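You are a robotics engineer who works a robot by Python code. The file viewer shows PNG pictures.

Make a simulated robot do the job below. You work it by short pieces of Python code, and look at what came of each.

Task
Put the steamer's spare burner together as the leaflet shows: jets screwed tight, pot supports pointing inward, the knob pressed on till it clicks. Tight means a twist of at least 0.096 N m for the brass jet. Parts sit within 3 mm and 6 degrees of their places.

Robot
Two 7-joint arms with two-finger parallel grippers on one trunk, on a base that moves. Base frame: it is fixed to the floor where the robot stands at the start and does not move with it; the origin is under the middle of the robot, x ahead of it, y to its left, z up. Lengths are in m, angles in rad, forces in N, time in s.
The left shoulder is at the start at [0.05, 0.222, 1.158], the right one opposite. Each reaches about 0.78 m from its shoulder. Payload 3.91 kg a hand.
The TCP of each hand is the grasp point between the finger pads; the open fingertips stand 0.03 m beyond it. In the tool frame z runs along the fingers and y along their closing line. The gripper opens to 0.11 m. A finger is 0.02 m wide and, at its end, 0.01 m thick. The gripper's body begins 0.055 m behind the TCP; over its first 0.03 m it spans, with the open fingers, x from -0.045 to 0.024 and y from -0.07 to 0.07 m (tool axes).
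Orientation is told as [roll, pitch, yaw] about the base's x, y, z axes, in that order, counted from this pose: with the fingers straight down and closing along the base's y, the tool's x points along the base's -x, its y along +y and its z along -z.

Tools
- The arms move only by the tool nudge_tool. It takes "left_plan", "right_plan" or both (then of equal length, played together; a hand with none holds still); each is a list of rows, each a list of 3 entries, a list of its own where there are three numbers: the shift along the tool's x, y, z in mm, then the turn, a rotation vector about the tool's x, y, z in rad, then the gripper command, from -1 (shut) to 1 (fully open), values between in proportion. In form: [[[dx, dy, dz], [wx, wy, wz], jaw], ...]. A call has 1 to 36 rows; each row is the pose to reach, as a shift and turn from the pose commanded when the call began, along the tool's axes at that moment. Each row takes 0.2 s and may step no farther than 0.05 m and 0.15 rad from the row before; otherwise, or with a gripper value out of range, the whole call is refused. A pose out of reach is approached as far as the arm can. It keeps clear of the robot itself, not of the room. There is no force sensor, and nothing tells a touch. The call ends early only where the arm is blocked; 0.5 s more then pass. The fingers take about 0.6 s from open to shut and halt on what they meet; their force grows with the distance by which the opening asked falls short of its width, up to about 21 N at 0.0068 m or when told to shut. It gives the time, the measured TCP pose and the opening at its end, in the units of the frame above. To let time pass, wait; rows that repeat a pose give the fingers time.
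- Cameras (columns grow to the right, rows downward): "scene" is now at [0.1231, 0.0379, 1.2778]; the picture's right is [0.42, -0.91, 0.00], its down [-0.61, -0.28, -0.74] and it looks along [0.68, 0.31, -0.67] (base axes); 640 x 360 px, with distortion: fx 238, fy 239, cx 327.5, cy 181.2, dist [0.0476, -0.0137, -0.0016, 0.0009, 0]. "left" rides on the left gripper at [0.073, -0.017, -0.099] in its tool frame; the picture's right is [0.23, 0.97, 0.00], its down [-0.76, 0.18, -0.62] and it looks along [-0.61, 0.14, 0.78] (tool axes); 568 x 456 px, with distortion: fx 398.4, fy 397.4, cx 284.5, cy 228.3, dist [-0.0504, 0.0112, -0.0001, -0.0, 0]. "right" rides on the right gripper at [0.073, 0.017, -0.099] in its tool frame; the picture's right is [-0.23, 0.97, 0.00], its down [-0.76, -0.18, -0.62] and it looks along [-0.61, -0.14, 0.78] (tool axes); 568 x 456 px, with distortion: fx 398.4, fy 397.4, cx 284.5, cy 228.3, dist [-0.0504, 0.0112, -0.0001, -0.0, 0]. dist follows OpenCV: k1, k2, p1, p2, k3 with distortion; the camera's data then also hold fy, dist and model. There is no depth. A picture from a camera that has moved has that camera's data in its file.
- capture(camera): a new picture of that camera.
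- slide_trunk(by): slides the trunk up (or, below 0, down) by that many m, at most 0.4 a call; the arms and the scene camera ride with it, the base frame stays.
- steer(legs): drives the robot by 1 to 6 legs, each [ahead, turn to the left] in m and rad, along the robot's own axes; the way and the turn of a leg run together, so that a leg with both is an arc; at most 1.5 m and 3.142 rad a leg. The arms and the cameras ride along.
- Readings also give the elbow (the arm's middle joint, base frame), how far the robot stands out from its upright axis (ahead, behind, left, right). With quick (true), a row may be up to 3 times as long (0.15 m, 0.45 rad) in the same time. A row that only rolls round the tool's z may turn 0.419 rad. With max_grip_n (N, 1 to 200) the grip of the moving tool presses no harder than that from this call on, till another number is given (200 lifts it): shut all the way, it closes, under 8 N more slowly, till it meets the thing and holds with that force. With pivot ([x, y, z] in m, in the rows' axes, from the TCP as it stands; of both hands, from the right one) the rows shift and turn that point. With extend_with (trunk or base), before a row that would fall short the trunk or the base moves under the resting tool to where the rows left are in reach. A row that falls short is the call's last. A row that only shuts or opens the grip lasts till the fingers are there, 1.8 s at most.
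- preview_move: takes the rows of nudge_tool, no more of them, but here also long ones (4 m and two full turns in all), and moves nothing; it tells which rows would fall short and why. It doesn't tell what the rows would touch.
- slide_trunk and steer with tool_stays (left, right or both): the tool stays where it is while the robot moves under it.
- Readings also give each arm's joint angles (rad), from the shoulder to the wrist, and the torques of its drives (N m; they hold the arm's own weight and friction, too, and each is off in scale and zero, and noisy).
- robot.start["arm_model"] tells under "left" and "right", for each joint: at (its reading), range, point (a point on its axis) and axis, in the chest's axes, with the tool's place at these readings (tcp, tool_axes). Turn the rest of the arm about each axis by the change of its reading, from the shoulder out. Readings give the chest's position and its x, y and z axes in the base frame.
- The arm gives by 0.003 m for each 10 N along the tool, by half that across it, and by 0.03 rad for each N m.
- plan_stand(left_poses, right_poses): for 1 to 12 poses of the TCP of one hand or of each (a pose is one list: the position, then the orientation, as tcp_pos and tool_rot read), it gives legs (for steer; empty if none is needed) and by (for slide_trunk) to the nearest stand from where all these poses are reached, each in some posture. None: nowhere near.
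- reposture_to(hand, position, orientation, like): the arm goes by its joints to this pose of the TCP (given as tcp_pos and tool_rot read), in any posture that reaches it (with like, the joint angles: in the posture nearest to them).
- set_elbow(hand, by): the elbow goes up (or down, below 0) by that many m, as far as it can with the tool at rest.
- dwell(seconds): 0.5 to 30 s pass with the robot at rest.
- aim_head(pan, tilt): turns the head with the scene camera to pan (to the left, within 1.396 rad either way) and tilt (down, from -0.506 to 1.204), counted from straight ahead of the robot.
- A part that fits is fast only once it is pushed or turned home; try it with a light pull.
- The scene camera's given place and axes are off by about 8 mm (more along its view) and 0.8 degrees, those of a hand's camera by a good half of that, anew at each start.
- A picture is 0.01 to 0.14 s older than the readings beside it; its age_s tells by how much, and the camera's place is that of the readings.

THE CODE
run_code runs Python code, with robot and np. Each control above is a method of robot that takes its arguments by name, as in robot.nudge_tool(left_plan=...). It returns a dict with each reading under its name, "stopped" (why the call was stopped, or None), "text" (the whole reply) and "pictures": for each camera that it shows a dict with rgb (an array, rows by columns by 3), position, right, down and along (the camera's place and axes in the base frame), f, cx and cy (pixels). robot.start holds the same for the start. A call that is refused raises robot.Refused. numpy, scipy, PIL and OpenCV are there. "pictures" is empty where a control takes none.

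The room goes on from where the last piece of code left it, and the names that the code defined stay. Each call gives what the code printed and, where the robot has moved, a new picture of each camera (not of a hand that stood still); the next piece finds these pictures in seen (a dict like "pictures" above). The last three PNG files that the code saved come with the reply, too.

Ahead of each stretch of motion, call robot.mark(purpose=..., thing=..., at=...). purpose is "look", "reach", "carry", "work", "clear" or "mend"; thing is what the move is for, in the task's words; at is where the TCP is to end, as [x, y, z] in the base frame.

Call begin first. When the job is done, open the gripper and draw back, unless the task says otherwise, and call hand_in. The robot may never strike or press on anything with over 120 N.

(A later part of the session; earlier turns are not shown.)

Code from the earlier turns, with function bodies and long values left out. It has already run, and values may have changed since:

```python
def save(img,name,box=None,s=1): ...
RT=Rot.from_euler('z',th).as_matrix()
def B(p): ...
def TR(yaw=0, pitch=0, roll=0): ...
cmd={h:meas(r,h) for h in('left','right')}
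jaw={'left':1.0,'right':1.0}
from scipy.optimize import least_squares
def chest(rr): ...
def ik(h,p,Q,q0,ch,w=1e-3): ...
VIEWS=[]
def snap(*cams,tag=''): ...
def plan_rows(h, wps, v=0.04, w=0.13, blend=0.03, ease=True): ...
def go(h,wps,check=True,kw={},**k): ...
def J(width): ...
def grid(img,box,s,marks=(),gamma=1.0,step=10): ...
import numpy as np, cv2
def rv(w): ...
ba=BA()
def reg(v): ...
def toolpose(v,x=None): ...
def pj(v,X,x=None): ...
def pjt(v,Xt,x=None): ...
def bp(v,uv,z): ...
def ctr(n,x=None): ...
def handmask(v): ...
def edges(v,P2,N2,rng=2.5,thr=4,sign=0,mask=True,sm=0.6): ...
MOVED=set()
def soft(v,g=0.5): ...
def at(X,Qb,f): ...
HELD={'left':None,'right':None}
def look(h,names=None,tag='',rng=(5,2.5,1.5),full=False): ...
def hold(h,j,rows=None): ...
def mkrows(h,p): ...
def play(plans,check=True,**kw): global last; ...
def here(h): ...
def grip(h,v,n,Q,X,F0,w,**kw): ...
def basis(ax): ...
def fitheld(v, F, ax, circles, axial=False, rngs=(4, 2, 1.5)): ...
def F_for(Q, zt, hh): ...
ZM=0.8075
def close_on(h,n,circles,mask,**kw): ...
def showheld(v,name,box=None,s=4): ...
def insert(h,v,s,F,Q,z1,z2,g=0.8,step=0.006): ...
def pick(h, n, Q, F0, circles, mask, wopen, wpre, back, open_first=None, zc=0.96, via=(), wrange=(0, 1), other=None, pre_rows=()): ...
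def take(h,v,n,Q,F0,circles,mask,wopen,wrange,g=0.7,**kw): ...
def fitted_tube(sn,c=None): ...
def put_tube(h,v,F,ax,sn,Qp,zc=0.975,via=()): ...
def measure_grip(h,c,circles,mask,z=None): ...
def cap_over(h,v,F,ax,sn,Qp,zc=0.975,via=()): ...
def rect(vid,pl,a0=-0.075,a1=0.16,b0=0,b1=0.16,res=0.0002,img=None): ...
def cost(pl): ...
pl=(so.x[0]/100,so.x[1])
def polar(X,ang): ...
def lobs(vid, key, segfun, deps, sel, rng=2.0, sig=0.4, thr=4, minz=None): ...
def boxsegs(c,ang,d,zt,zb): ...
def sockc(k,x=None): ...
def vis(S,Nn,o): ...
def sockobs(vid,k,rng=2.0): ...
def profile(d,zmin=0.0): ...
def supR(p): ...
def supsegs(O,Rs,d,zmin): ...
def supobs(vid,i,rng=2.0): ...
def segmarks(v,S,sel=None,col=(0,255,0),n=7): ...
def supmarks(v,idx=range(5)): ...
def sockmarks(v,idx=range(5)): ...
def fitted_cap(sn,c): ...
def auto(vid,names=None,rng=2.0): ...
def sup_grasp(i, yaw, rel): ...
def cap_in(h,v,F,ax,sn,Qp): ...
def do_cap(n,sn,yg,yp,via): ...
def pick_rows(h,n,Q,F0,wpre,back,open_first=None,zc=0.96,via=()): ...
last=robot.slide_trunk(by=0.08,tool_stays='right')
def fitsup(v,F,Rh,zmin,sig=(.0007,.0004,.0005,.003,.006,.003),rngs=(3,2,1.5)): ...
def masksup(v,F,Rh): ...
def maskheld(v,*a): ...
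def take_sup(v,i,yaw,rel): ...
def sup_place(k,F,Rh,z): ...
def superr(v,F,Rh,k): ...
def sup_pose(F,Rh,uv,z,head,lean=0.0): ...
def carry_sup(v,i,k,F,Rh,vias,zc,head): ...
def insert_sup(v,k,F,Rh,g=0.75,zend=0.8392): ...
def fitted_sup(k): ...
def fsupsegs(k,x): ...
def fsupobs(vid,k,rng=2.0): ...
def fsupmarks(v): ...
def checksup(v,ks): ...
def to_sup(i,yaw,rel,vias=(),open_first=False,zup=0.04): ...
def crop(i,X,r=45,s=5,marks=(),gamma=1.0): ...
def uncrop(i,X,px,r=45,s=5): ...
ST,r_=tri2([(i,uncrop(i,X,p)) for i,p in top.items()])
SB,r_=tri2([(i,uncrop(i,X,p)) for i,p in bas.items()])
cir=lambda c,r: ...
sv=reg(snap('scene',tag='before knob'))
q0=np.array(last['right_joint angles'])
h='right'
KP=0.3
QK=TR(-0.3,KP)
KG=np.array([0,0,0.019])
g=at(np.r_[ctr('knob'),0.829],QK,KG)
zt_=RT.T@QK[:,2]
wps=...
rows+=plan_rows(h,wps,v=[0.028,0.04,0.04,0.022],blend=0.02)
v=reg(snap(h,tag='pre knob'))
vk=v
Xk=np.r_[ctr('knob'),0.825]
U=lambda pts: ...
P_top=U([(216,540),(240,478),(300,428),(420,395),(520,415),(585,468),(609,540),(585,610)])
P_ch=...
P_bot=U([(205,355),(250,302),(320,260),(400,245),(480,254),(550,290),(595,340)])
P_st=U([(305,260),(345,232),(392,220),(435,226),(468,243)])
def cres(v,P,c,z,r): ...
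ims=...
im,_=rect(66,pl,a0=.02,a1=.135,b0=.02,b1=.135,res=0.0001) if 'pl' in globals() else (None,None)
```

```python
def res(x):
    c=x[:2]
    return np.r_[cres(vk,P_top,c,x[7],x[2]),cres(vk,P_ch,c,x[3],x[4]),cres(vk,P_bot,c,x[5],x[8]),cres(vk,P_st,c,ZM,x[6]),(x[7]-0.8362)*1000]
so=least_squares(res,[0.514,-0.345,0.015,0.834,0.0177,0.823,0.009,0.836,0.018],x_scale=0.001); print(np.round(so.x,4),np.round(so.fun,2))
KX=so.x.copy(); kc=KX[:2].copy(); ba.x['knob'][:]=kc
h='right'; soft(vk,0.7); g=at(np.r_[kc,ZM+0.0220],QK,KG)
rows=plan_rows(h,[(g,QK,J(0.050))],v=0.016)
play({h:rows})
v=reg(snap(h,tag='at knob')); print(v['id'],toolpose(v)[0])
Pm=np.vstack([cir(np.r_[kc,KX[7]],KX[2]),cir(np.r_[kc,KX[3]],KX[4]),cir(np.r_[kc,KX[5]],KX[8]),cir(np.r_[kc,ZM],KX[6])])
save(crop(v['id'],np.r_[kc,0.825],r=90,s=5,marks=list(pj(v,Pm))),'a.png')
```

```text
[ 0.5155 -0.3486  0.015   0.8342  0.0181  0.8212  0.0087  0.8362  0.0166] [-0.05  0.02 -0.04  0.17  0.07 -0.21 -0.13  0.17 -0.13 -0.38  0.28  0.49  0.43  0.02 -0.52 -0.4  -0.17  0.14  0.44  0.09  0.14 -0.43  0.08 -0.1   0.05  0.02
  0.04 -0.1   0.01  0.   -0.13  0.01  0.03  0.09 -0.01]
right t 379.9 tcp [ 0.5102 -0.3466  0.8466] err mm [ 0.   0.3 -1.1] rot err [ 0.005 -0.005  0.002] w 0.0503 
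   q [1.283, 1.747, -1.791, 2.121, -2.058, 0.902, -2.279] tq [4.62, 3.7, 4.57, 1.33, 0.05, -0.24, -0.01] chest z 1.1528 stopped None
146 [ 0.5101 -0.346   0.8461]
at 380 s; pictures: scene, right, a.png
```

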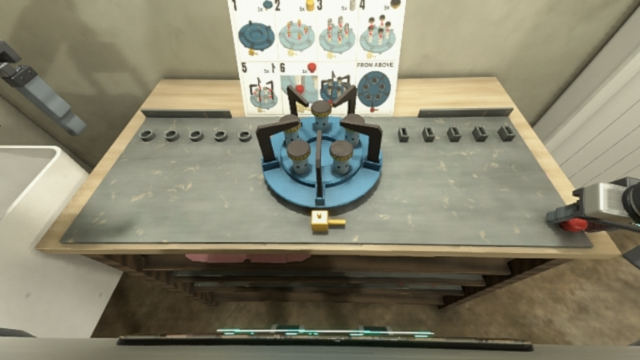

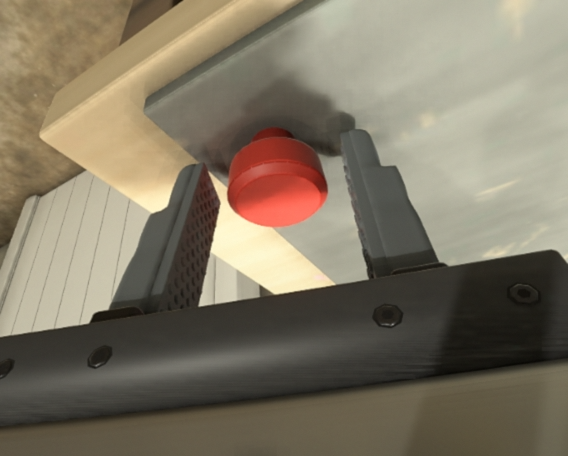

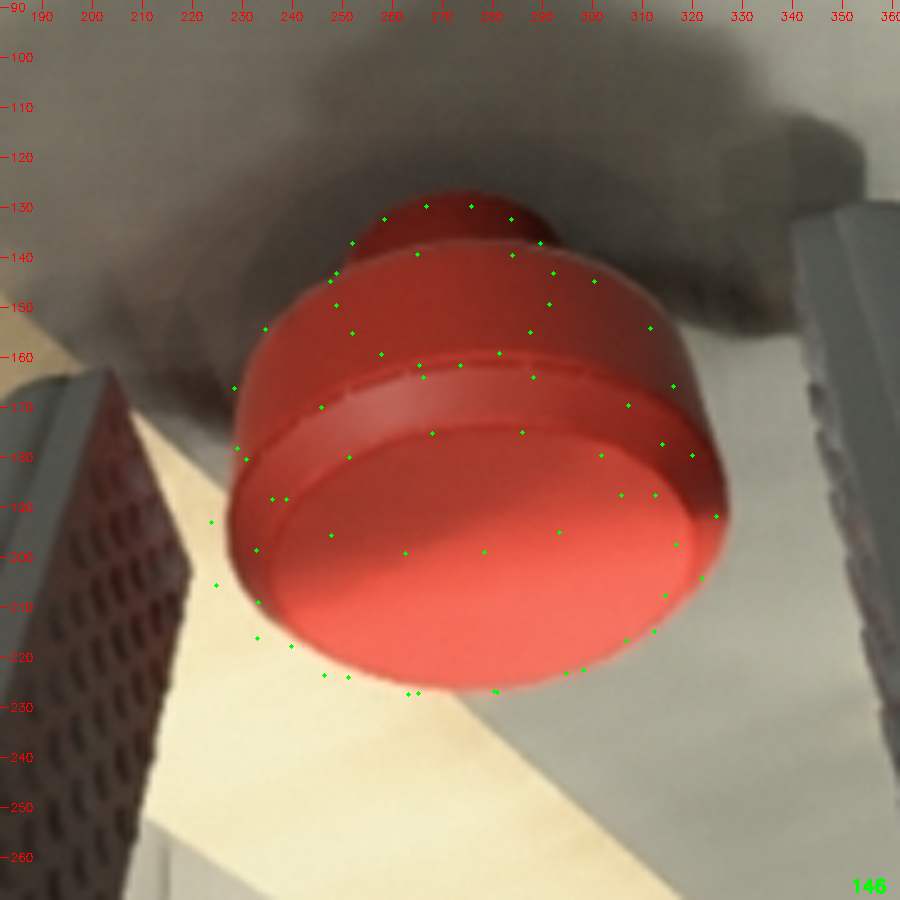

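```python
va=v
play({h:hold(h,-1)},max_grip_n=200); MOVED.add('knob')
v=reg(snap(h,tag='grip knob')); print(v['id'],toolpose(v)[0])
save(crop(v['id'],np.r_[kc,0.825],r=70,s=6,gamma=0.7),'a.png')
```

```text
right t 380.8 tcp [ 0.5104 -0.3462  0.8467] err mm [ 0.3  0.7 -1. ] rot err [-0.004 -0.002  0.003] w 0.0343 
   q [1.283, 1.742, -1.787, 2.122, -2.063, 0.913, -2.272] tq [3.79, 3.31, 4.37, 1.19, -0.04, -0.35, 0.03] chest z 1.1528 stopped None
147 [ 0.51   -0.3462  0.8465]
at 381 s; pictures: scene, right, a.png
```

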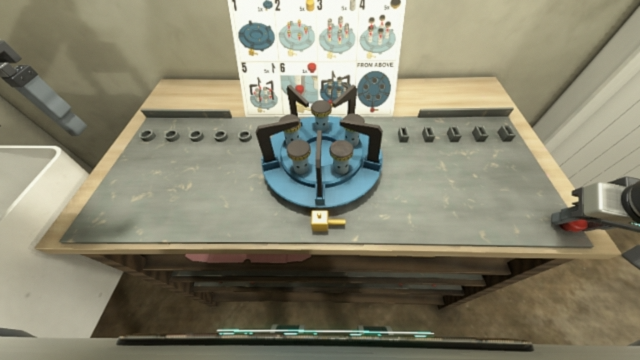

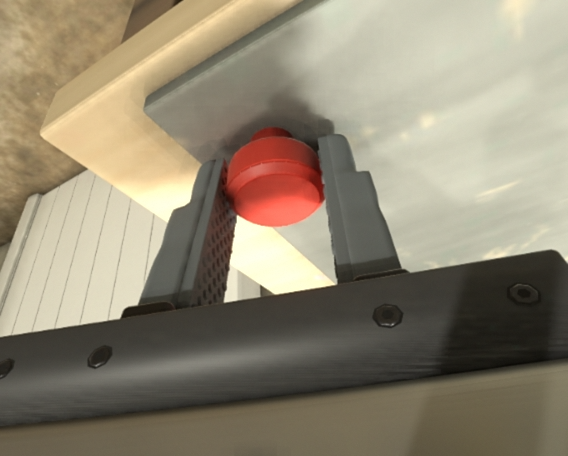

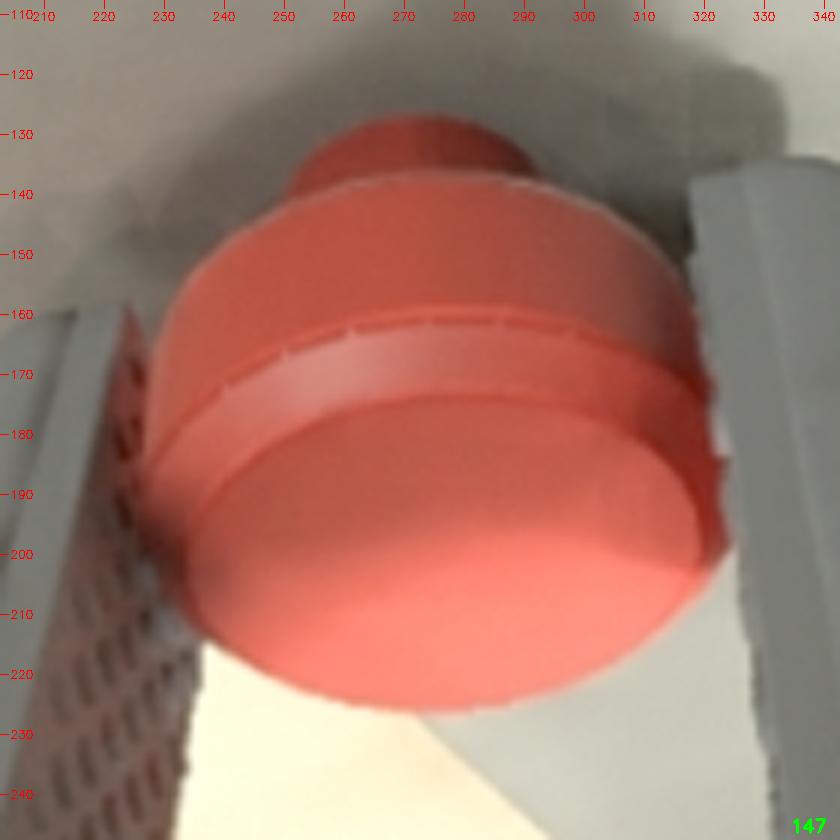

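```python
vg=v
def kcirc(S):  # S: H, rt, zrim, rrim, zbot, rbot, rstem
    return [(S[0],S[1],(-1.5,1.5)),(S[0],S[1],(2.3,3.98)),(S[2],S[3],(-1.15,1.15)),(S[4],S[5],(-1.0,1.0)),(0.0,S[6],(-0.7,0.7))]
def kp(F,ax,hh,r,a):
    e1,e2=basis(ax); return F-hh*ax+r*(np.cos(a)[:,None]*e1+np.sin(a)[:,None]*e2)
def kedges(v,F,ax,S,g):
    old=v.get('mask'); v['mask']=handmask(v); obs=[]
    for ci,(hh,r,arc) in enumerate(kcirc(S)):
        a=np.linspace(arc[0],arc[1],22)
        if ci==4 and v['id']==145: a=np.linspace(-0.6,0.6,12)
        P2=pjt(v,kp(F,ax,hh,r,a)); T2=pjt(v,kp(F,ax,hh,r,a+1e-3))-P2; N2=np.c_[T2[:,1],-T2[:,0]]; N2/=np.linalg.norm(N2,axis=1)[:,None]
        E,i=edges(v,P2,N2,g,2.5,0); obs.append((ci,a[i],E,N2[i]))
    if old is not None: v['mask']=old
    return obs
def kres(v,F,ax,S,obs):
    C=kcirc(S); return np.concatenate([np.sum((pjt(v,kp(F,ax,C[ci][0],C[ci][1],a))-E)*N,1) for ci,a,E,N in obs if len(a)])
def kpts(v,F,ax,S): return np.vstack([pjt(v,kp(F,ax,hh,r,np.linspace(arc[0],arc[1],12))) for hh,r,arc in kcirc(S)])
S0=np.array([KX[7]-ZM,KX[2],KX[3]-ZM,KX[4],KX[5]-ZM,KX[8],KX[6]])
vs=[vk,va,vg]; ps=[toolpose(w) for w in vs]
def unpack(x):
    S=S0+x[:7]*1e-3; c=np.r_[kc+x[7:9]*1e-3,ZM]
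    return S,[(Q.T@(c+x[9+3*i:12+3*i]*1e-3-p),Q.T@np.array([0,0,-1.])) for i,(p,Q) in enumerate(ps)]
x=np.zeros(18)
for g_ in (4,3,2,1.5):
    S,FA=unpack(x); OB=[kedges(w,*fa,S,g_) for w,fa in zip(vs,FA)]
    def rs(x):
        S,FA=unpack(x)
        return np.r_[np.concatenate([kres(w,*fa,S,o) for w,fa,o in zip(vs,FA,OB)]),x[9:]/0.6*0.5,(S[3]-0.018)*1000/0.15*0.5,FA[2][0][1]*0]
    so=least_squares(rs,x,loss='cauchy',f_scale=0.6); x=so.x
KS,FA=unpack(x); print(np.round(KS*1000,2),np.round(x[7:],2),np.median(np.abs(so.fun))); KF,KA=FA[2]; print(KF,KA,'rim centre',KF-KS[2]*KA)
save(np.hstack([crop(w['id'],np.r_[kc,0.825],r=60,s=4,gamma=0.7,marks=list(kpts(w,*fa,KS))) for w,fa in zip(vs,FA)]),'a.png')
```

```text
[29.19 14.99 27.42 18.38 13.92 16.92  8.88] [-0.2   0.77  0.08 -0.51  0.48  0.15  0.61 -0.26 -0.25 -0.02 -0.02] 0.14558493051756896
[0.0066 0.     0.0388] [0.2977 0.0031 0.9546] rim centre [-0.0016 -0.0001  0.0126]
at 381 s; pictures: a.png
```

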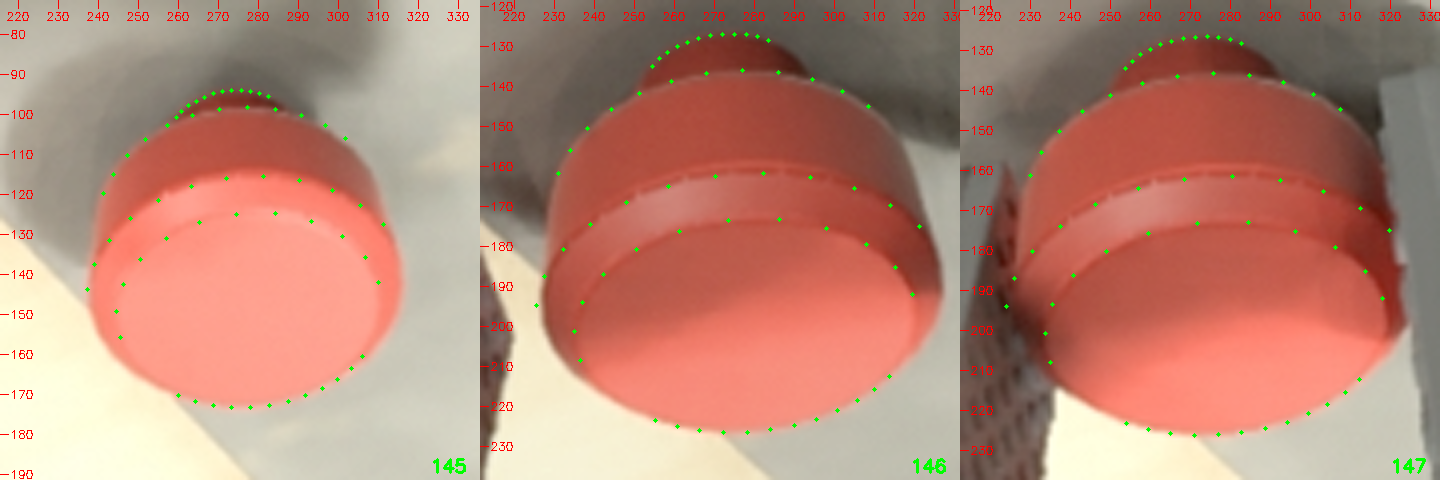

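```python
h='right'
def kpose(F,ax,X,yaw=0.0):
    # tool pose with the knob's axis straight down and its foot at X
    Qt=RT.T@TR(yaw,KP); d=Qt@ax; w=np.cross(d,[0,0,-1.]); Qt=rv(w*np.arcsin(min(1,np.linalg.norm(w)))/max(np.linalg.norm(w),1e-9))@Qt
    return np.array(X)-Qt@F,RT@Qt,-1.0
def fitknob(v,F,ax,rngs=(4,2.5,1.5),sig=(1.5,1.0,1.5,0.15,0.03)):
    # the knob may shift and swing about its rim centre
    C0=F-KS[2]*ax; sig=np.array(sig)
    def mk(d):
        a=rv(np.array([d[4],d[3],0]))@ax; return C0+d[:3]*1e-3+KS[2]*a,a
    d=np.zeros(5)
    for g in rngs:
        ob=kedges(v,*mk(d),KS,g)
        so=least_squares(lambda d:np.r_[kres(v,*mk(d),KS,ob),0.5*d/sig],d,loss='cauchy',f_scale=0.6,x_scale=sig); d=so.x
    F2,a2=mk(d); v['held_pts']=kpts(v,F2,a2,KS)
    print('knob in hand: shift mm',np.round(d[:3],2),'swing',np.round(d[3:],4),'n',[len(o[1]) for o in ob],'med',round(float(np.median(np.abs(so.fun))),2),'foot',F2,'axis',a2); return F2,a2
def knoberr(v,F,ax):
    p,Q=toolpose(v); X=p+Q@F; print('>>> foot off mm',np.round((X[:2]-SP)*1000,2),'z',round(X[2],4),'over block mm',round((X[2]-SB[2])*1000,2),'axis',np.round((Q@ax)[:2],4)); return X
SP=0.5*(ST[:2]+SB[:2])
KF,KA=fitknob(vg,KF,KA,sig=(.3,.3,.3,.005,.005))
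soft(vg,0.7)
wps=[kpose(KF,KA,np.r_[kc+[0,0.004],0.85],-0.28),kpose(KF,KA,(0.512,-0.20,0.882),-0.17),kpose(KF,KA,(0.508,0.03,0.886),0.0),kpose(KF,KA,np.r_[SP,0.884],0.0),kpose(KF,KA,np.r_[SP,0.868],0.0)]
robot.mark(purpose="carry",thing="knob",at=list(B(kpose(KF,KA,np.r_[SP,0.8451])[0])))
rows=plan_rows(h,wps,v=[0.025,0.04,0.04,0.035,0.012],blend=0.025)
for P,Q,j in rows: print(np.round(RT.T@(P+Q@KF),4),'body corner',np.round(RT.T@(P+Q@np.array([-0.045,0.07,-0.055])),3))
play({h:rows})
HELD[h]=(KF*[0.5,1,1],0.022,0.034)
v=look(h,names=None,tag='knob over spindle'); KF2,KA2=fitknob(v,KF,KA); knoberr(v,KF2,KA2)
save(crop(v['id'],np.r_[SP,0.868],r=85,s=5,gamma=0.8,marks=list(v['held_pts'])+[(p[0],p[1],(0,0,255)) for p in pj(v,np.vstack([cir(SB,0.004),cir(ST,0.0025)]))]),'a.png')
```

```text
knob in hand: shift mm [-0.01  0.02 -0.01] swing [0.0022 0.0051] n [15, 22, 14, 21, 22] med 0.11 foot [ 0.0066 -0.0001  0.0388] axis [ 0.2998 -0.0018  0.954 ]
[ 0.5152 -0.3471  0.8201] body corner [ 0.556 -0.286  0.925]
[ 0.5154 -0.3415  0.8437] body corner [ 0.555 -0.28   0.949]
[ 0.5146 -0.3079  0.8581] body corner [ 0.553 -0.245  0.963]
[ 0.5137 -0.2694  0.8666] body corner [ 0.55  -0.206  0.972]
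[ 0.5128 -0.231   0.8751] body corner [ 0.547 -0.166  0.98 ]
[ 0.5119 -0.1922  0.8815] body corner [ 0.544 -0.127  0.987]
[ 0.5112 -0.1529  0.8828] body corner [ 0.542 -0.086  0.988]
[ 0.5105 -0.1135  0.8835] body corner [ 0.539 -0.046  0.989]
[ 0.5098 -0.0741  0.8842] body corner [ 0.536 -0.006  0.989]
[ 0.5091 -0.0347  0.8849] body corner [0.534 0.034 0.99 ]
[0.5084 0.0046 0.8856] body corner [0.531 0.074 0.991]
[0.5084 0.0422 0.8857] body corner [0.53  0.112 0.991]
[0.5093 0.0765 0.885 ] body corner [0.53  0.146 0.99 ]
[0.5102 0.1108 0.8842] body corner [0.531 0.181 0.989]
[0.5105 0.1214 0.8739] body corner [0.532 0.191 0.979]
[0.5105 0.1214 0.868 ] body corner [0.532 0.191 0.973]
Traceback (most recent call last):
  File "code121", line 26, in <module>
    play({h:rows})
    ~~~~^^^^^^^^^^
  File "code34", line 17, in play
    if 'fall short' in t: raise RuntimeError(t)
                          ^^^^^^^^^^^^^^^^^^^^^
RuntimeError: right hand would fall short: row 7, 8, 9, 10 (row 7: joint 4 at its end (1 is at the shoulder); short by 0.021 m and 0.017 rad; another posture of the arm reaches the last pose; with extend_with the robot looks for a place from which the rows are in reach)
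at 381 s; pictures: scene
```

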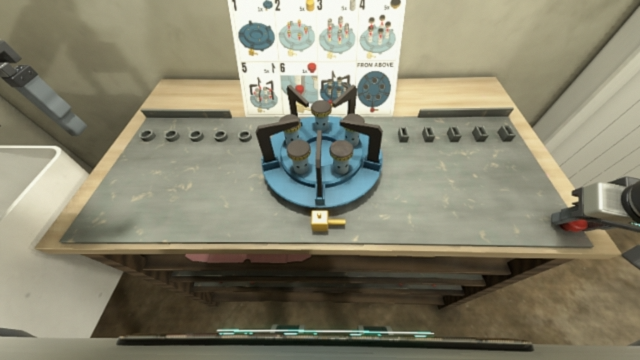

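```python
wps=[kpose(KF,KA,np.r_[kc+[0.002,0.004],0.85],-0.28),kpose(KF,KA,(0.556,-0.20,0.876),-0.19),kpose(KF,KA,(0.552,-0.07,0.884),-0.08),kpose(KF,KA,(0.515,0.05,0.886),0.0),kpose(KF,KA,np.r_[SP,0.884],0.0),kpose(KF,KA,np.r_[SP,0.868],0.0)]
rows=plan_rows(h,wps,v=[0.025,0.04,0.04,0.04,0.035,0.012],blend=0.03)
for P,Q,j in rows: print(np.round(RT.T@(P+Q@KF),4),'body corner',np.round(RT.T@(P+Q@np.array([-0.045,0.07,-0.055])),3))
play({h:rows})
HELD[h]=(KF*[0.5,1,1],0.022,0.034)
v=look(h,names=None,tag='knob over spindle'); KF2,KA2=fitknob(v,KF,KA); knoberr(v,KF2,KA2)
save(crop(v['id'],np.r_[SP,0.868],r=85,s=5,gamma=0.8,marks=list(v['held_pts'])+[(p[0],p[1],(0,0,255)) for p in pj(v,np.vstack([cir(SB,0.004),cir(ST,0.0025)]))]),'a.png')
```

```text
[ 0.5158 -0.3471  0.8202] body corner [ 0.556 -0.286  0.925]
[ 0.5181 -0.3414  0.8438] body corner [ 0.558 -0.28   0.949]
[ 0.5274 -0.3076  0.8566] body corner [ 0.566 -0.245  0.962]
[ 0.5374 -0.2698  0.8634] body corner [ 0.574 -0.207  0.969]
[ 0.5475 -0.232   0.8702] body corner [ 0.583 -0.168  0.975]
[ 0.5545 -0.1934  0.8759] body corner [ 0.588 -0.129  0.981]
[ 0.5546 -0.1537  0.8788] body corner [ 0.586 -0.088  0.984]
[ 0.5534 -0.114   0.8813] body corner [ 0.583 -0.047  0.986]
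[ 0.5507 -0.0744  0.8835] body corner [ 0.578 -0.007  0.989]
[ 0.5415 -0.0358  0.8846] body corner [0.567 0.033 0.99 ]
[0.5298 0.0021 0.8852] body corner [0.553 0.071 0.99 ]
[0.5188 0.0403 0.8857] body corner [0.54  0.11  0.991]
[0.5134 0.0758 0.8853] body corner [0.535 0.146 0.99 ]
[0.5112 0.1104 0.8843] body corner [0.532 0.18  0.989]
[0.5105 0.1214 0.8739] body corner [0.532 0.191 0.979]
[0.5105 0.1214 0.868 ] body corner [0.532 0.191 0.973]
right t 384.5 tcp [0.5093 0.1203 0.9104] err mm [ 4.1 -1.1  3.4] rot err [ 0.008  0.003 -0.   ] w 0.0343 
   q [1.389, 0.183, -1.662, 2.1, -2.075, 1.653, -1.218] tq [11.35, 0.01, 4.73, 1.55, -0.18, -0.13, -0.04] chest z 1.1557 stopped None
view 148 pose [0.5089 0.1212 0.9095] d [-0.2  0.9  0.1 -0.1 -0.   0.7] vs cmd [ 3.8 -0.2  2.6] [0.0076 0.0008 0.0013] n 4
knob in hand: shift mm [ 0.4   0.08 -0.67] swing [ 0.0039 -0.0041] n [16, 22, 12, 19, 22] med 0.16 foot [0.0071 0.0001 0.0381] axis [0.3036 0.0021 0.9528]
>>> foot off mm [3.03 0.25] z 0.8711 over block mm 25.99 axis [-0.0047  0.0114]
at 384 s; pictures: scene, right, a.png
```

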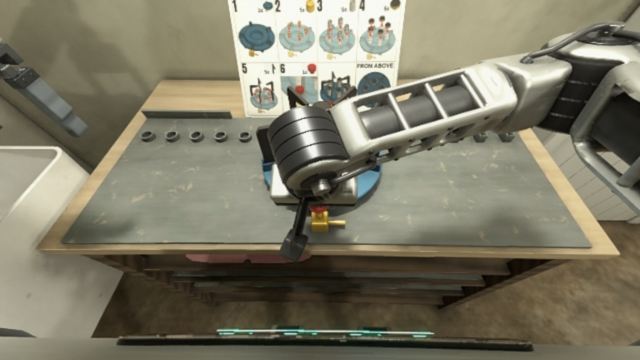

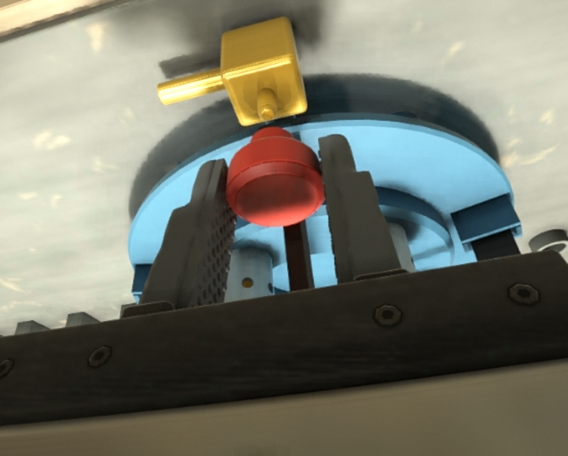

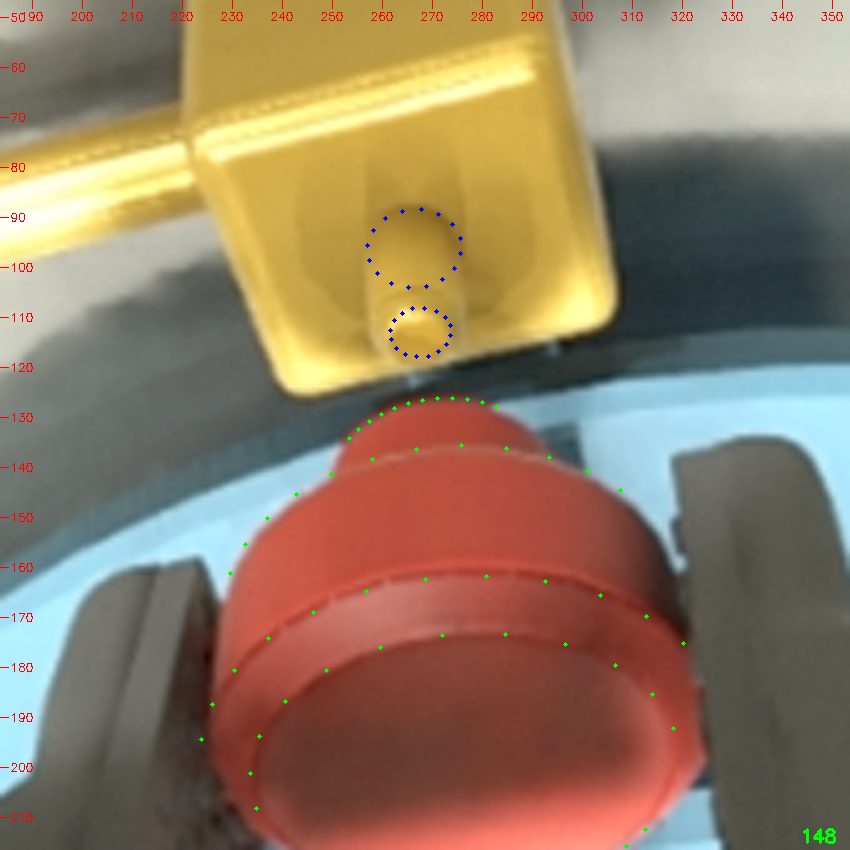

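```python
KF=0.5*(KF+KF2); KA=(KA+KA2)/np.linalg.norm(KA+KA2); soft(v,0.6)
go(h,[kpose(KF,KA,np.r_[SP,0.8585])],v=0.005,ease=False)
v=look(h,tag='knob at tip'); KF2,KA2=fitknob(v,KF,KA,sig=(.5,.5,.5,.1,.02)); knoberr(v,KF2,KA2); knoberr(v,KF,KA)
def showknob(v,name='a.png'):
    bl=np.array([[SP[0]+a*0.015,SP[1]+b*0.015,SB[2]] for a in(-1,1) for b in(-1,1)])
    save(crop(v['id'],np.r_[SP,0.858],r=85,s=5,gamma=0.8,marks=list(v.get('held_pts',[]))+[(p[0],p[1],(0,0,255)) for p in pj(v,np.vstack([cir(SB,0.004),bl]))]),name)
showknob(v)
```

```text
right t 385.3 tcp [0.5052 0.122  0.8973] err mm [-0.2  0.6  0.1] rot err [0.001 0.003 0.   ] w 0.0343 
   q [1.37, 0.175, -1.693, 2.091, -2.105, 1.644, -1.208] tq [11.86, -0.67, 5.06, 1.58, -0.17, -0.12, 0.02] chest z 1.1557 stopped None
view 149 pose [0.5057 0.1213 0.8966] d [ 0.1 -0.4 -0.2 -0.2  0.1 -0.2] vs cmd [ 0.3 -0.1 -0.7] [0.0005 0.0026 0.001 ] n 3
knob in hand: shift mm [-0.03  0.05  0.02] swing [-0.0021  0.0088] n [14, 22, 10, 18, 22] med 0.08 foot [ 0.0068 -0.0002  0.0385] axis [ 0.2997 -0.0082  0.954 ]
>>> foot off mm [ 0.26 -0.27] z 0.8578 over block mm 12.73 axis [-0.0005 -0.0079]
>>> foot off mm [ 0.17 -0.09] z 0.8578 over block mm 12.75 axis [-0.0026  0.0005]
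at 385 s; pictures: scene, right, a.png
```

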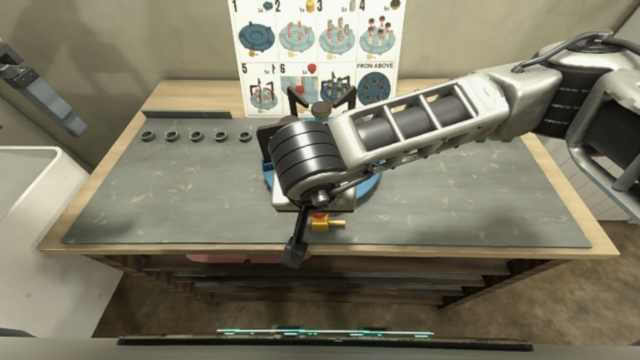

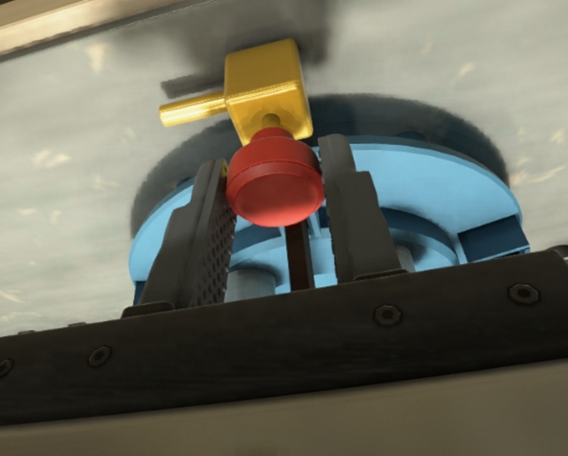

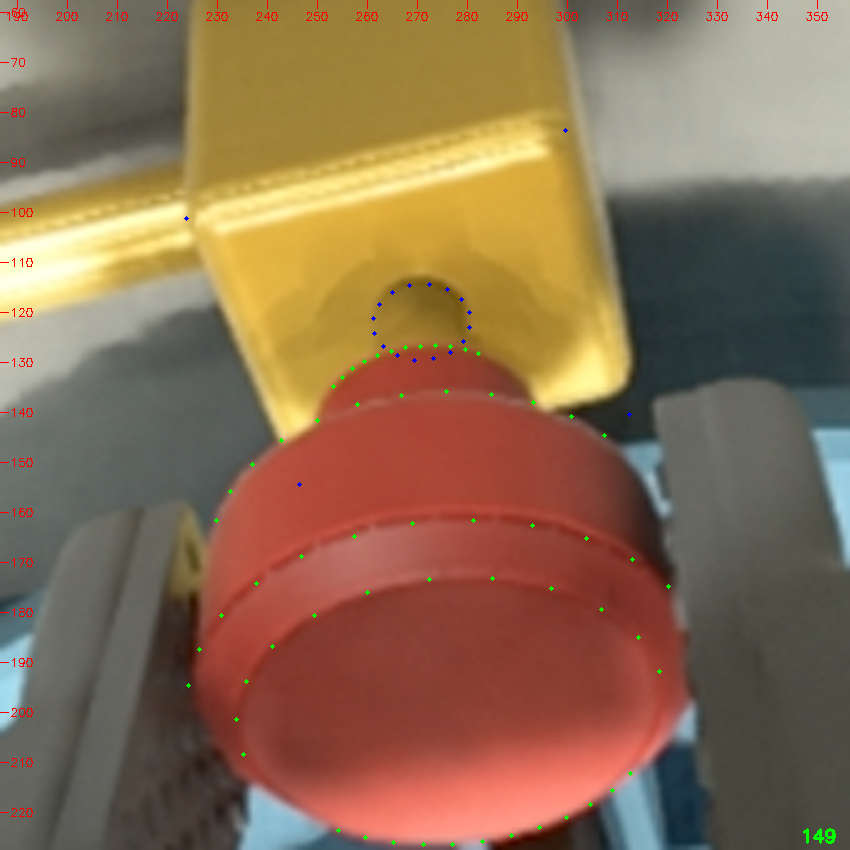

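```python
SPc=SP+[-0.0003,0]
robot.mark(purpose="work",thing="knob",at=list(B(kpose(KF,KA,np.r_[SP,0.8451])[0])))
tq0=np.array(last['right_joint torques']) if 'right_joint torques' in last else None
go(h,[kpose(KF,KA,np.r_[SPc,0.8435])],v=0.003,ease=False)
v=look(h,tag='knob on'); KF2,KA2=fitknob(v,KF,KA); knoberr(v,KF2,KA2); showknob(v)
```

```text
right t 386.9 tcp [0.5051 0.1216 0.8829] err mm [0.  0.2 0.7] rot err [-0.002 -0.009 -0.003] w 0.0343 
   q [1.351, 0.168, -1.73, 2.082, -2.147, 1.628, -1.194] tq [8.76, -1.38, 3.25, 1.6, 0.54, -0.42, -0.02] chest z 1.1558 stopped None
view 150 pose [0.505  0.1217 0.8827] d [ 0.1 -0.6  0.  -0.  -0.  -0.4] vs cmd [-0.1  0.3  0.5] [-0.0014 -0.009  -0.0016] n 3
knob in hand: shift mm [-0.12 -0.05  0.13] swing [-0.0148  0.0047] n [16, 20, 9, 19, 22] med 0.11 foot [ 0.0064 -0.0002  0.0387] axis [ 0.2876 -0.0043  0.9577]
>>> foot off mm [0.46 0.03] z 0.844 over block mm -1.1 axis [ 0.0238 -0.0059]
at 387 s; pictures: scene, right, a.png
```

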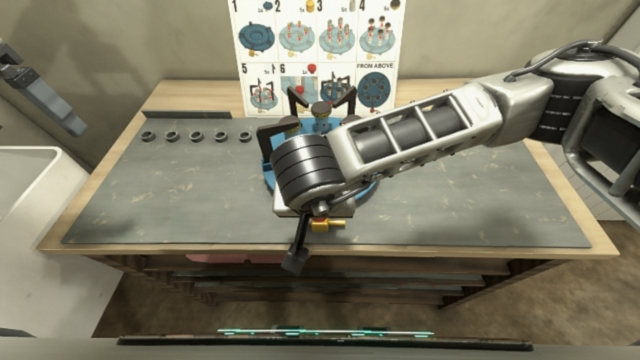

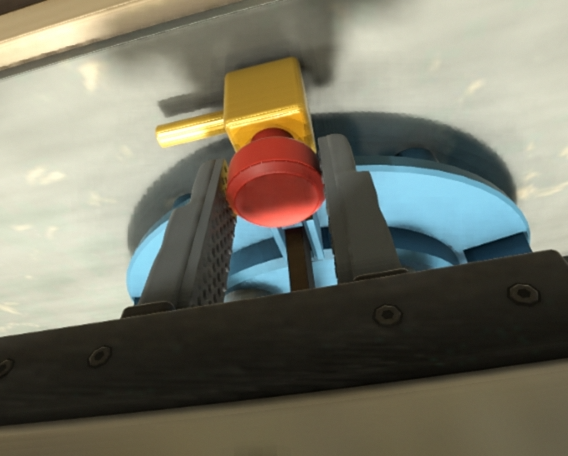

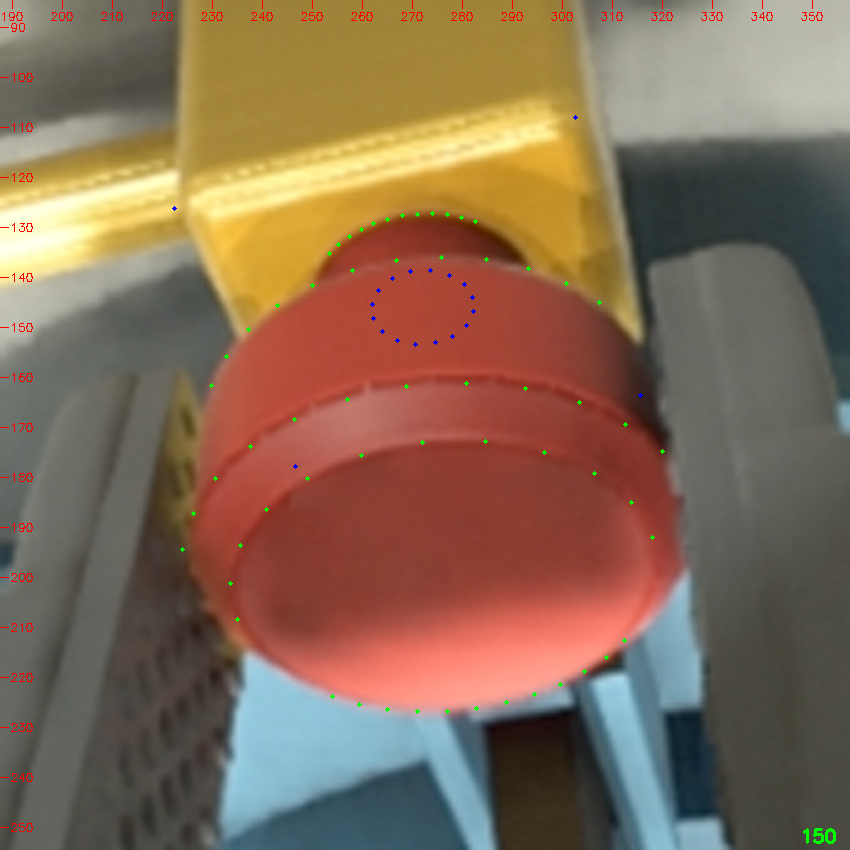

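```python
v150=v
go(h,[kpose(KF,KA,np.r_[SPc,0.8385])],v=0.0025,ease=False)
v=look(h,tag='knob pressed'); KF3,KA3=fitknob(v,KF2,KA2); knoberr(v,KF3,KA3); showknob(v)
```

```text
right t 387.5 tcp [0.5051 0.1215 0.8829] err mm [-0.   0.1  5.7] rot err [ 0.    -0.013 -0.002] w 0.0343 
   q [1.349, 0.169, -1.731, 2.082, -2.154, 1.628, -1.194] tq [6.16, -0.68, 0.03, 0.81, 1.03, -0.6, 0.09] chest z 1.1549 stopped None
view 151 pose [0.5048 0.1216 0.8828] d [ 0.1  0.3 -0.3 -0.2  0.2 -0.1] vs cmd [-0.3  0.2  5.6] [ 0.     -0.0134 -0.0012] n 3
knob in hand: shift mm [ 0.05 -0.   -0.13] swing [ 0.0045 -0.003 ] n [15, 19, 10, 19, 22] med 0.11 foot [ 0.0065 -0.0001  0.0385] axis [ 0.2919 -0.0014  0.9564]
>>> foot off mm [0.26 0.05] z 0.8441 over block mm -0.94 axis [ 0.0236 -0.0016]
at 388 s; pictures: scene, a.png
```

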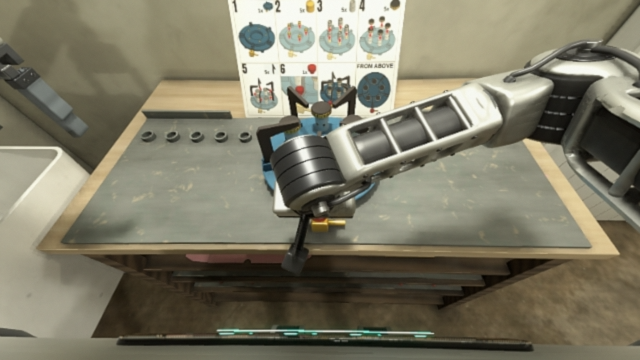

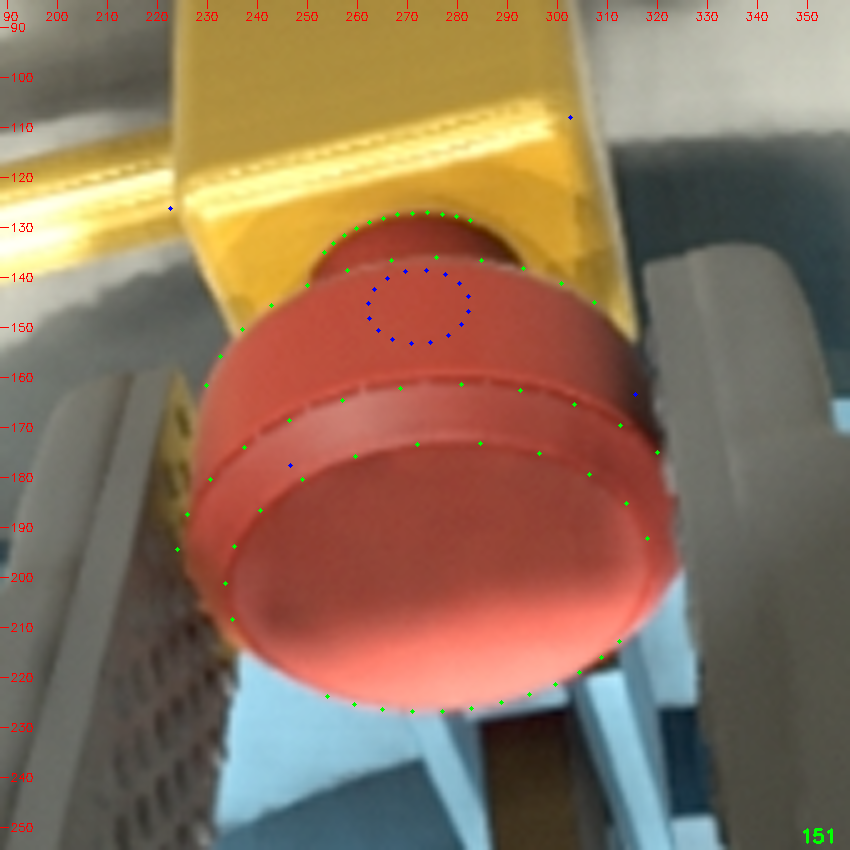

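```python
v151=v
go(h,[kpose(KF,KA,np.r_[SPc,0.8477])],v=0.004,ease=False)
v=look(h,tag='knob pulled'); KF4,KA4=fitknob(v,KF3,KA3); knoberr(v,KF4,KA4); showknob(v)
```

```text
right t 388.4 tcp [0.506  0.1212 0.883 ] err mm [ 0.8 -0.2 -3.4] rot err [ 0.    -0.003 -0.003] w 0.0343 
   q [1.353, 0.171, -1.728, 2.084, -2.143, 1.625, -1.196] tq [12.97, -0.66, 6.33, 2.9, 0.1, 0.06, -0.12] chest z 1.1561 stopped None
view 152 pose [0.5057 0.1215 0.8829] d [-0.1  0.5  0.2  0.1 -0.1  0.1] vs cmd [ 0.6  0.1 -3.5] [ 0.0011 -0.004  -0.0011] n 3
knob in hand: shift mm [-0.07  0.09  0.1 ] swing [0.0141 0.0038] n [14, 20, 11, 19, 22] med 0.11 foot [ 0.0068 -0.0001  0.0385] axis [ 0.3054 -0.005   0.9522]
>>> foot off mm [0.49 0.03] z 0.8442 over block mm -0.89 axis [ 0.     -0.0041]
at 388 s; pictures: scene, a.png
```

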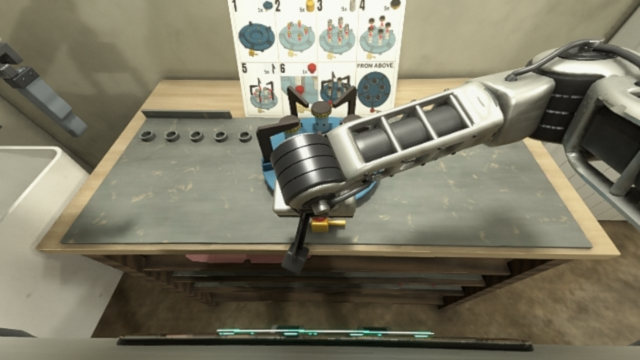

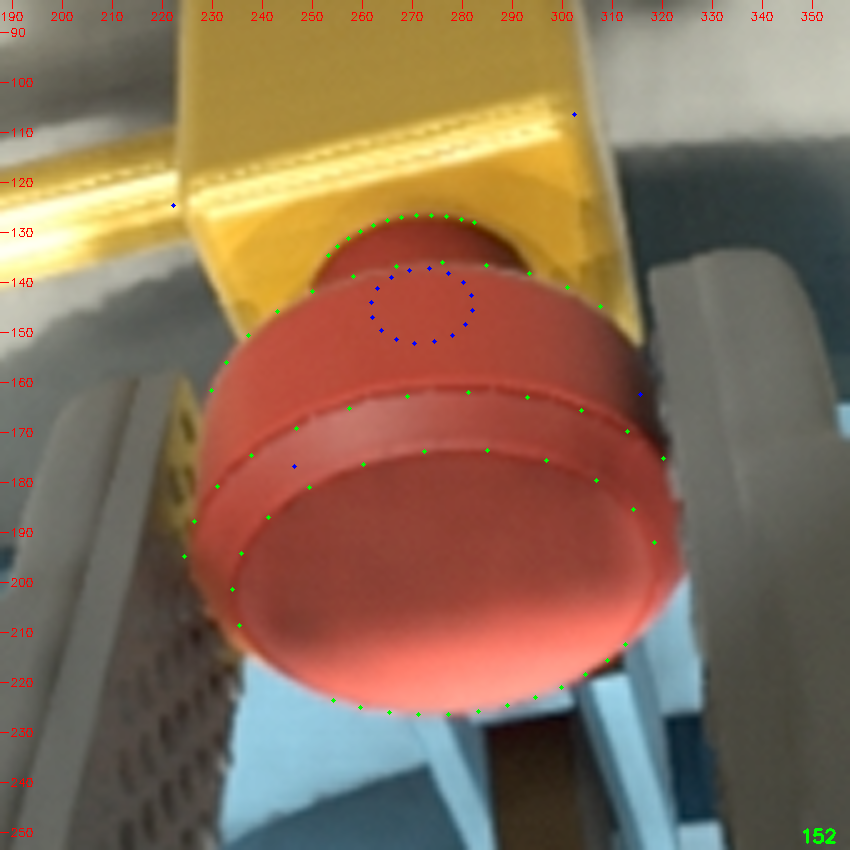

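```python
import linecache
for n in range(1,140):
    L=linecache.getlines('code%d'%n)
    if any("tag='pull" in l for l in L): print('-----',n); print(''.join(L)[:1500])
print(VIEWS[131].keys())
for i,w in (VIEWS.items() if isinstance(VIEWS,dict) else enumerate(VIEWS)):
    if 'pull' in str(w.get('tag')):
        for j in (i-1,i,i+1):
            try: print(j,VIEWS[j]['cam'],VIEWS[j].get('tag'),toolpose(VIEWS[j])[0])
            except Exception as ex: print(j,ex)
```

```text
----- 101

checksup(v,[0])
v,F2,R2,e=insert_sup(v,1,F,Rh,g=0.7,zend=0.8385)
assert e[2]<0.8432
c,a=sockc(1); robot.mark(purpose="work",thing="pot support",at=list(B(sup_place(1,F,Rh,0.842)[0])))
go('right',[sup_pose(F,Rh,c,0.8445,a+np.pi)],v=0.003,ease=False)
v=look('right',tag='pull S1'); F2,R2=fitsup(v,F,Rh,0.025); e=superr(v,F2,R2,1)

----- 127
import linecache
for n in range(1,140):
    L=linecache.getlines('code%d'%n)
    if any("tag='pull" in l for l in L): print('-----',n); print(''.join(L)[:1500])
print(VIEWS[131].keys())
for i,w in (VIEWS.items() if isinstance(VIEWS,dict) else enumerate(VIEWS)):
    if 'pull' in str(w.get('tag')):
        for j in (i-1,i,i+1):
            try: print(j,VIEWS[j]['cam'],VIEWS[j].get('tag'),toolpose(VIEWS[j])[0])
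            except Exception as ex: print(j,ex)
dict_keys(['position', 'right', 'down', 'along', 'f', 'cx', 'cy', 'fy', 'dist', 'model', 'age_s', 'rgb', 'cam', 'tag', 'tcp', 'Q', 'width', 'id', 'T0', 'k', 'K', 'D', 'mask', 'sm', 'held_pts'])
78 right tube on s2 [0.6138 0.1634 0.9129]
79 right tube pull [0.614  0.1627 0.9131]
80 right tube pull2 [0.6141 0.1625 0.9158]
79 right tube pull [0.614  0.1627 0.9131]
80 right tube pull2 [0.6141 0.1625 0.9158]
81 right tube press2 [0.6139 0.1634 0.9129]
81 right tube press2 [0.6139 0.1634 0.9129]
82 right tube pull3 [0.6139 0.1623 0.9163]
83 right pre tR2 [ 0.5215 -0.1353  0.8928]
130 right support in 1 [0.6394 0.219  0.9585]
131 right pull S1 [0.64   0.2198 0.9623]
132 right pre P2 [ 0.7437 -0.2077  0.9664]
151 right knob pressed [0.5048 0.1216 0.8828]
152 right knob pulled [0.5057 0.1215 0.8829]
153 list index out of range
at 388 s; pictures: none, as the robot has not moved
```

```python
v152=v
go(h,[kpose(KF,KA,np.r_[SPc,0.8502])],v=0.003,ease=False)
v=look(h,tag='knob pulled 2'); KF5,KA5=fitknob(v,KF4,KA4); knoberr(v,KF5,KA5); showknob(v)
```

```text
right t 388.9 tcp [0.5045 0.1209 0.8893] err mm [-0.7 -0.5  0.4] rot err [-0.004 -0.007 -0.   ] w 0.0343 
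   q [1.361, 0.168, -1.717, 2.087, -2.129, 1.637, -1.196] tq [11.3, -1.18, 4.61, 2.47, 0.26, -0.06, 0.07] chest z 1.1565 stopped None
view 153 pose [0.5049 0.1215 0.8885] d [ 0.7  0.4 -0.2 -0.7  0.2 -0.1] vs cmd [-0.3  0.1 -0.4] [-0.0044 -0.0066 -0.0002] n 4
knob in hand: shift mm [ 0.08  0.09 -0.08] swing [-0.0043  0.0064] n [13, 21, 13, 17, 22] med 0.1 foot [ 0.0068 -0.0002  0.0385] axis [ 0.3013 -0.0111  0.9535]
>>> foot off mm [-0.21 -0.2 ] z 0.8498 over block mm 4.74 axis [ 0.007  -0.0157]
at 389 s; pictures: scene, right, a.png
```

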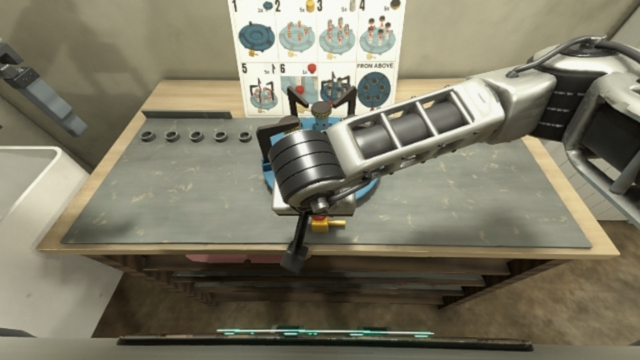

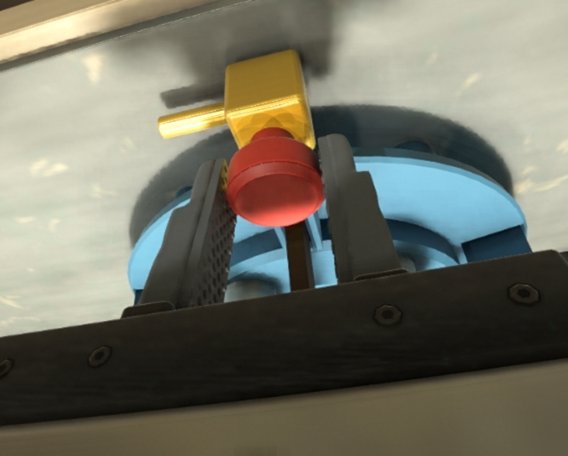

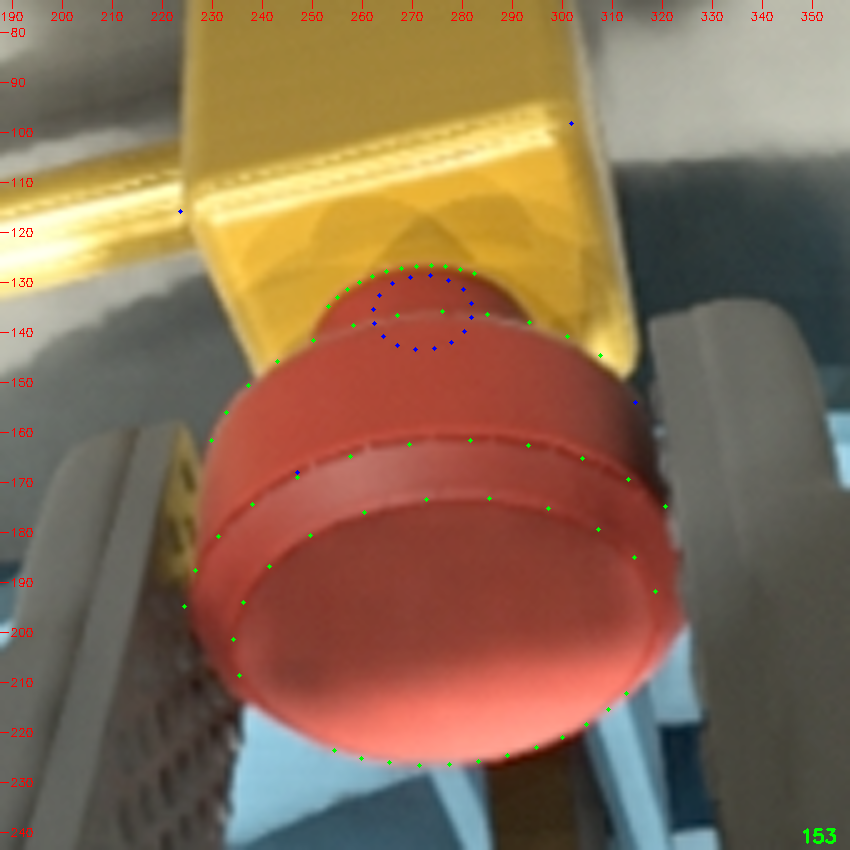

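```python
robot.mark(purpose="mend",thing="knob",at=list(B(kpose(KF,KA,np.r_[SP,0.8595])[0])))
go(h,[kpose(KF,KA,np.r_[SP,0.8595])],v=0.004,ease=False)
v=look(h,tag='knob clear'); KF6,KA6=fitknob(v,KF5,KA5); knoberr(v,KF6,KA6); showknob(v)
```

```text
right t 389.8 tcp [0.5054 0.1208 0.8981] err mm [-0.  -0.6 -0.1] rot err [-0.005 -0.003  0.   ] w 0.0343 
   q [1.375, 0.168, -1.698, 2.094, -2.103, 1.649, -1.199] tq [12.14, 0.16, 4.79, 1.22, -0.05, 0.0, -0.02] chest z 1.1565 stopped None
view 154 pose [0.5046 0.1218 0.8974] d [-0.5  0.2 -0.1  0.1  0.1  0.1] vs cmd [-0.8  0.4 -0.8] [-0.0046 -0.0034  0.0007] n 3
knob in hand: shift mm [ 0.03 -0.07 -0.09] swing [-0.0081 -0.0063] n [14, 22, 11, 18, 22] med 0.1 foot [ 0.0066 -0.0001  0.0384] axis [ 0.2936 -0.0051  0.9559]
>>> foot off mm [-0.43  0.1 ] z 0.8588 over block mm 13.74 axis [ 0.0119 -0.0099]
at 390 s; pictures: scene, right, a.png
```

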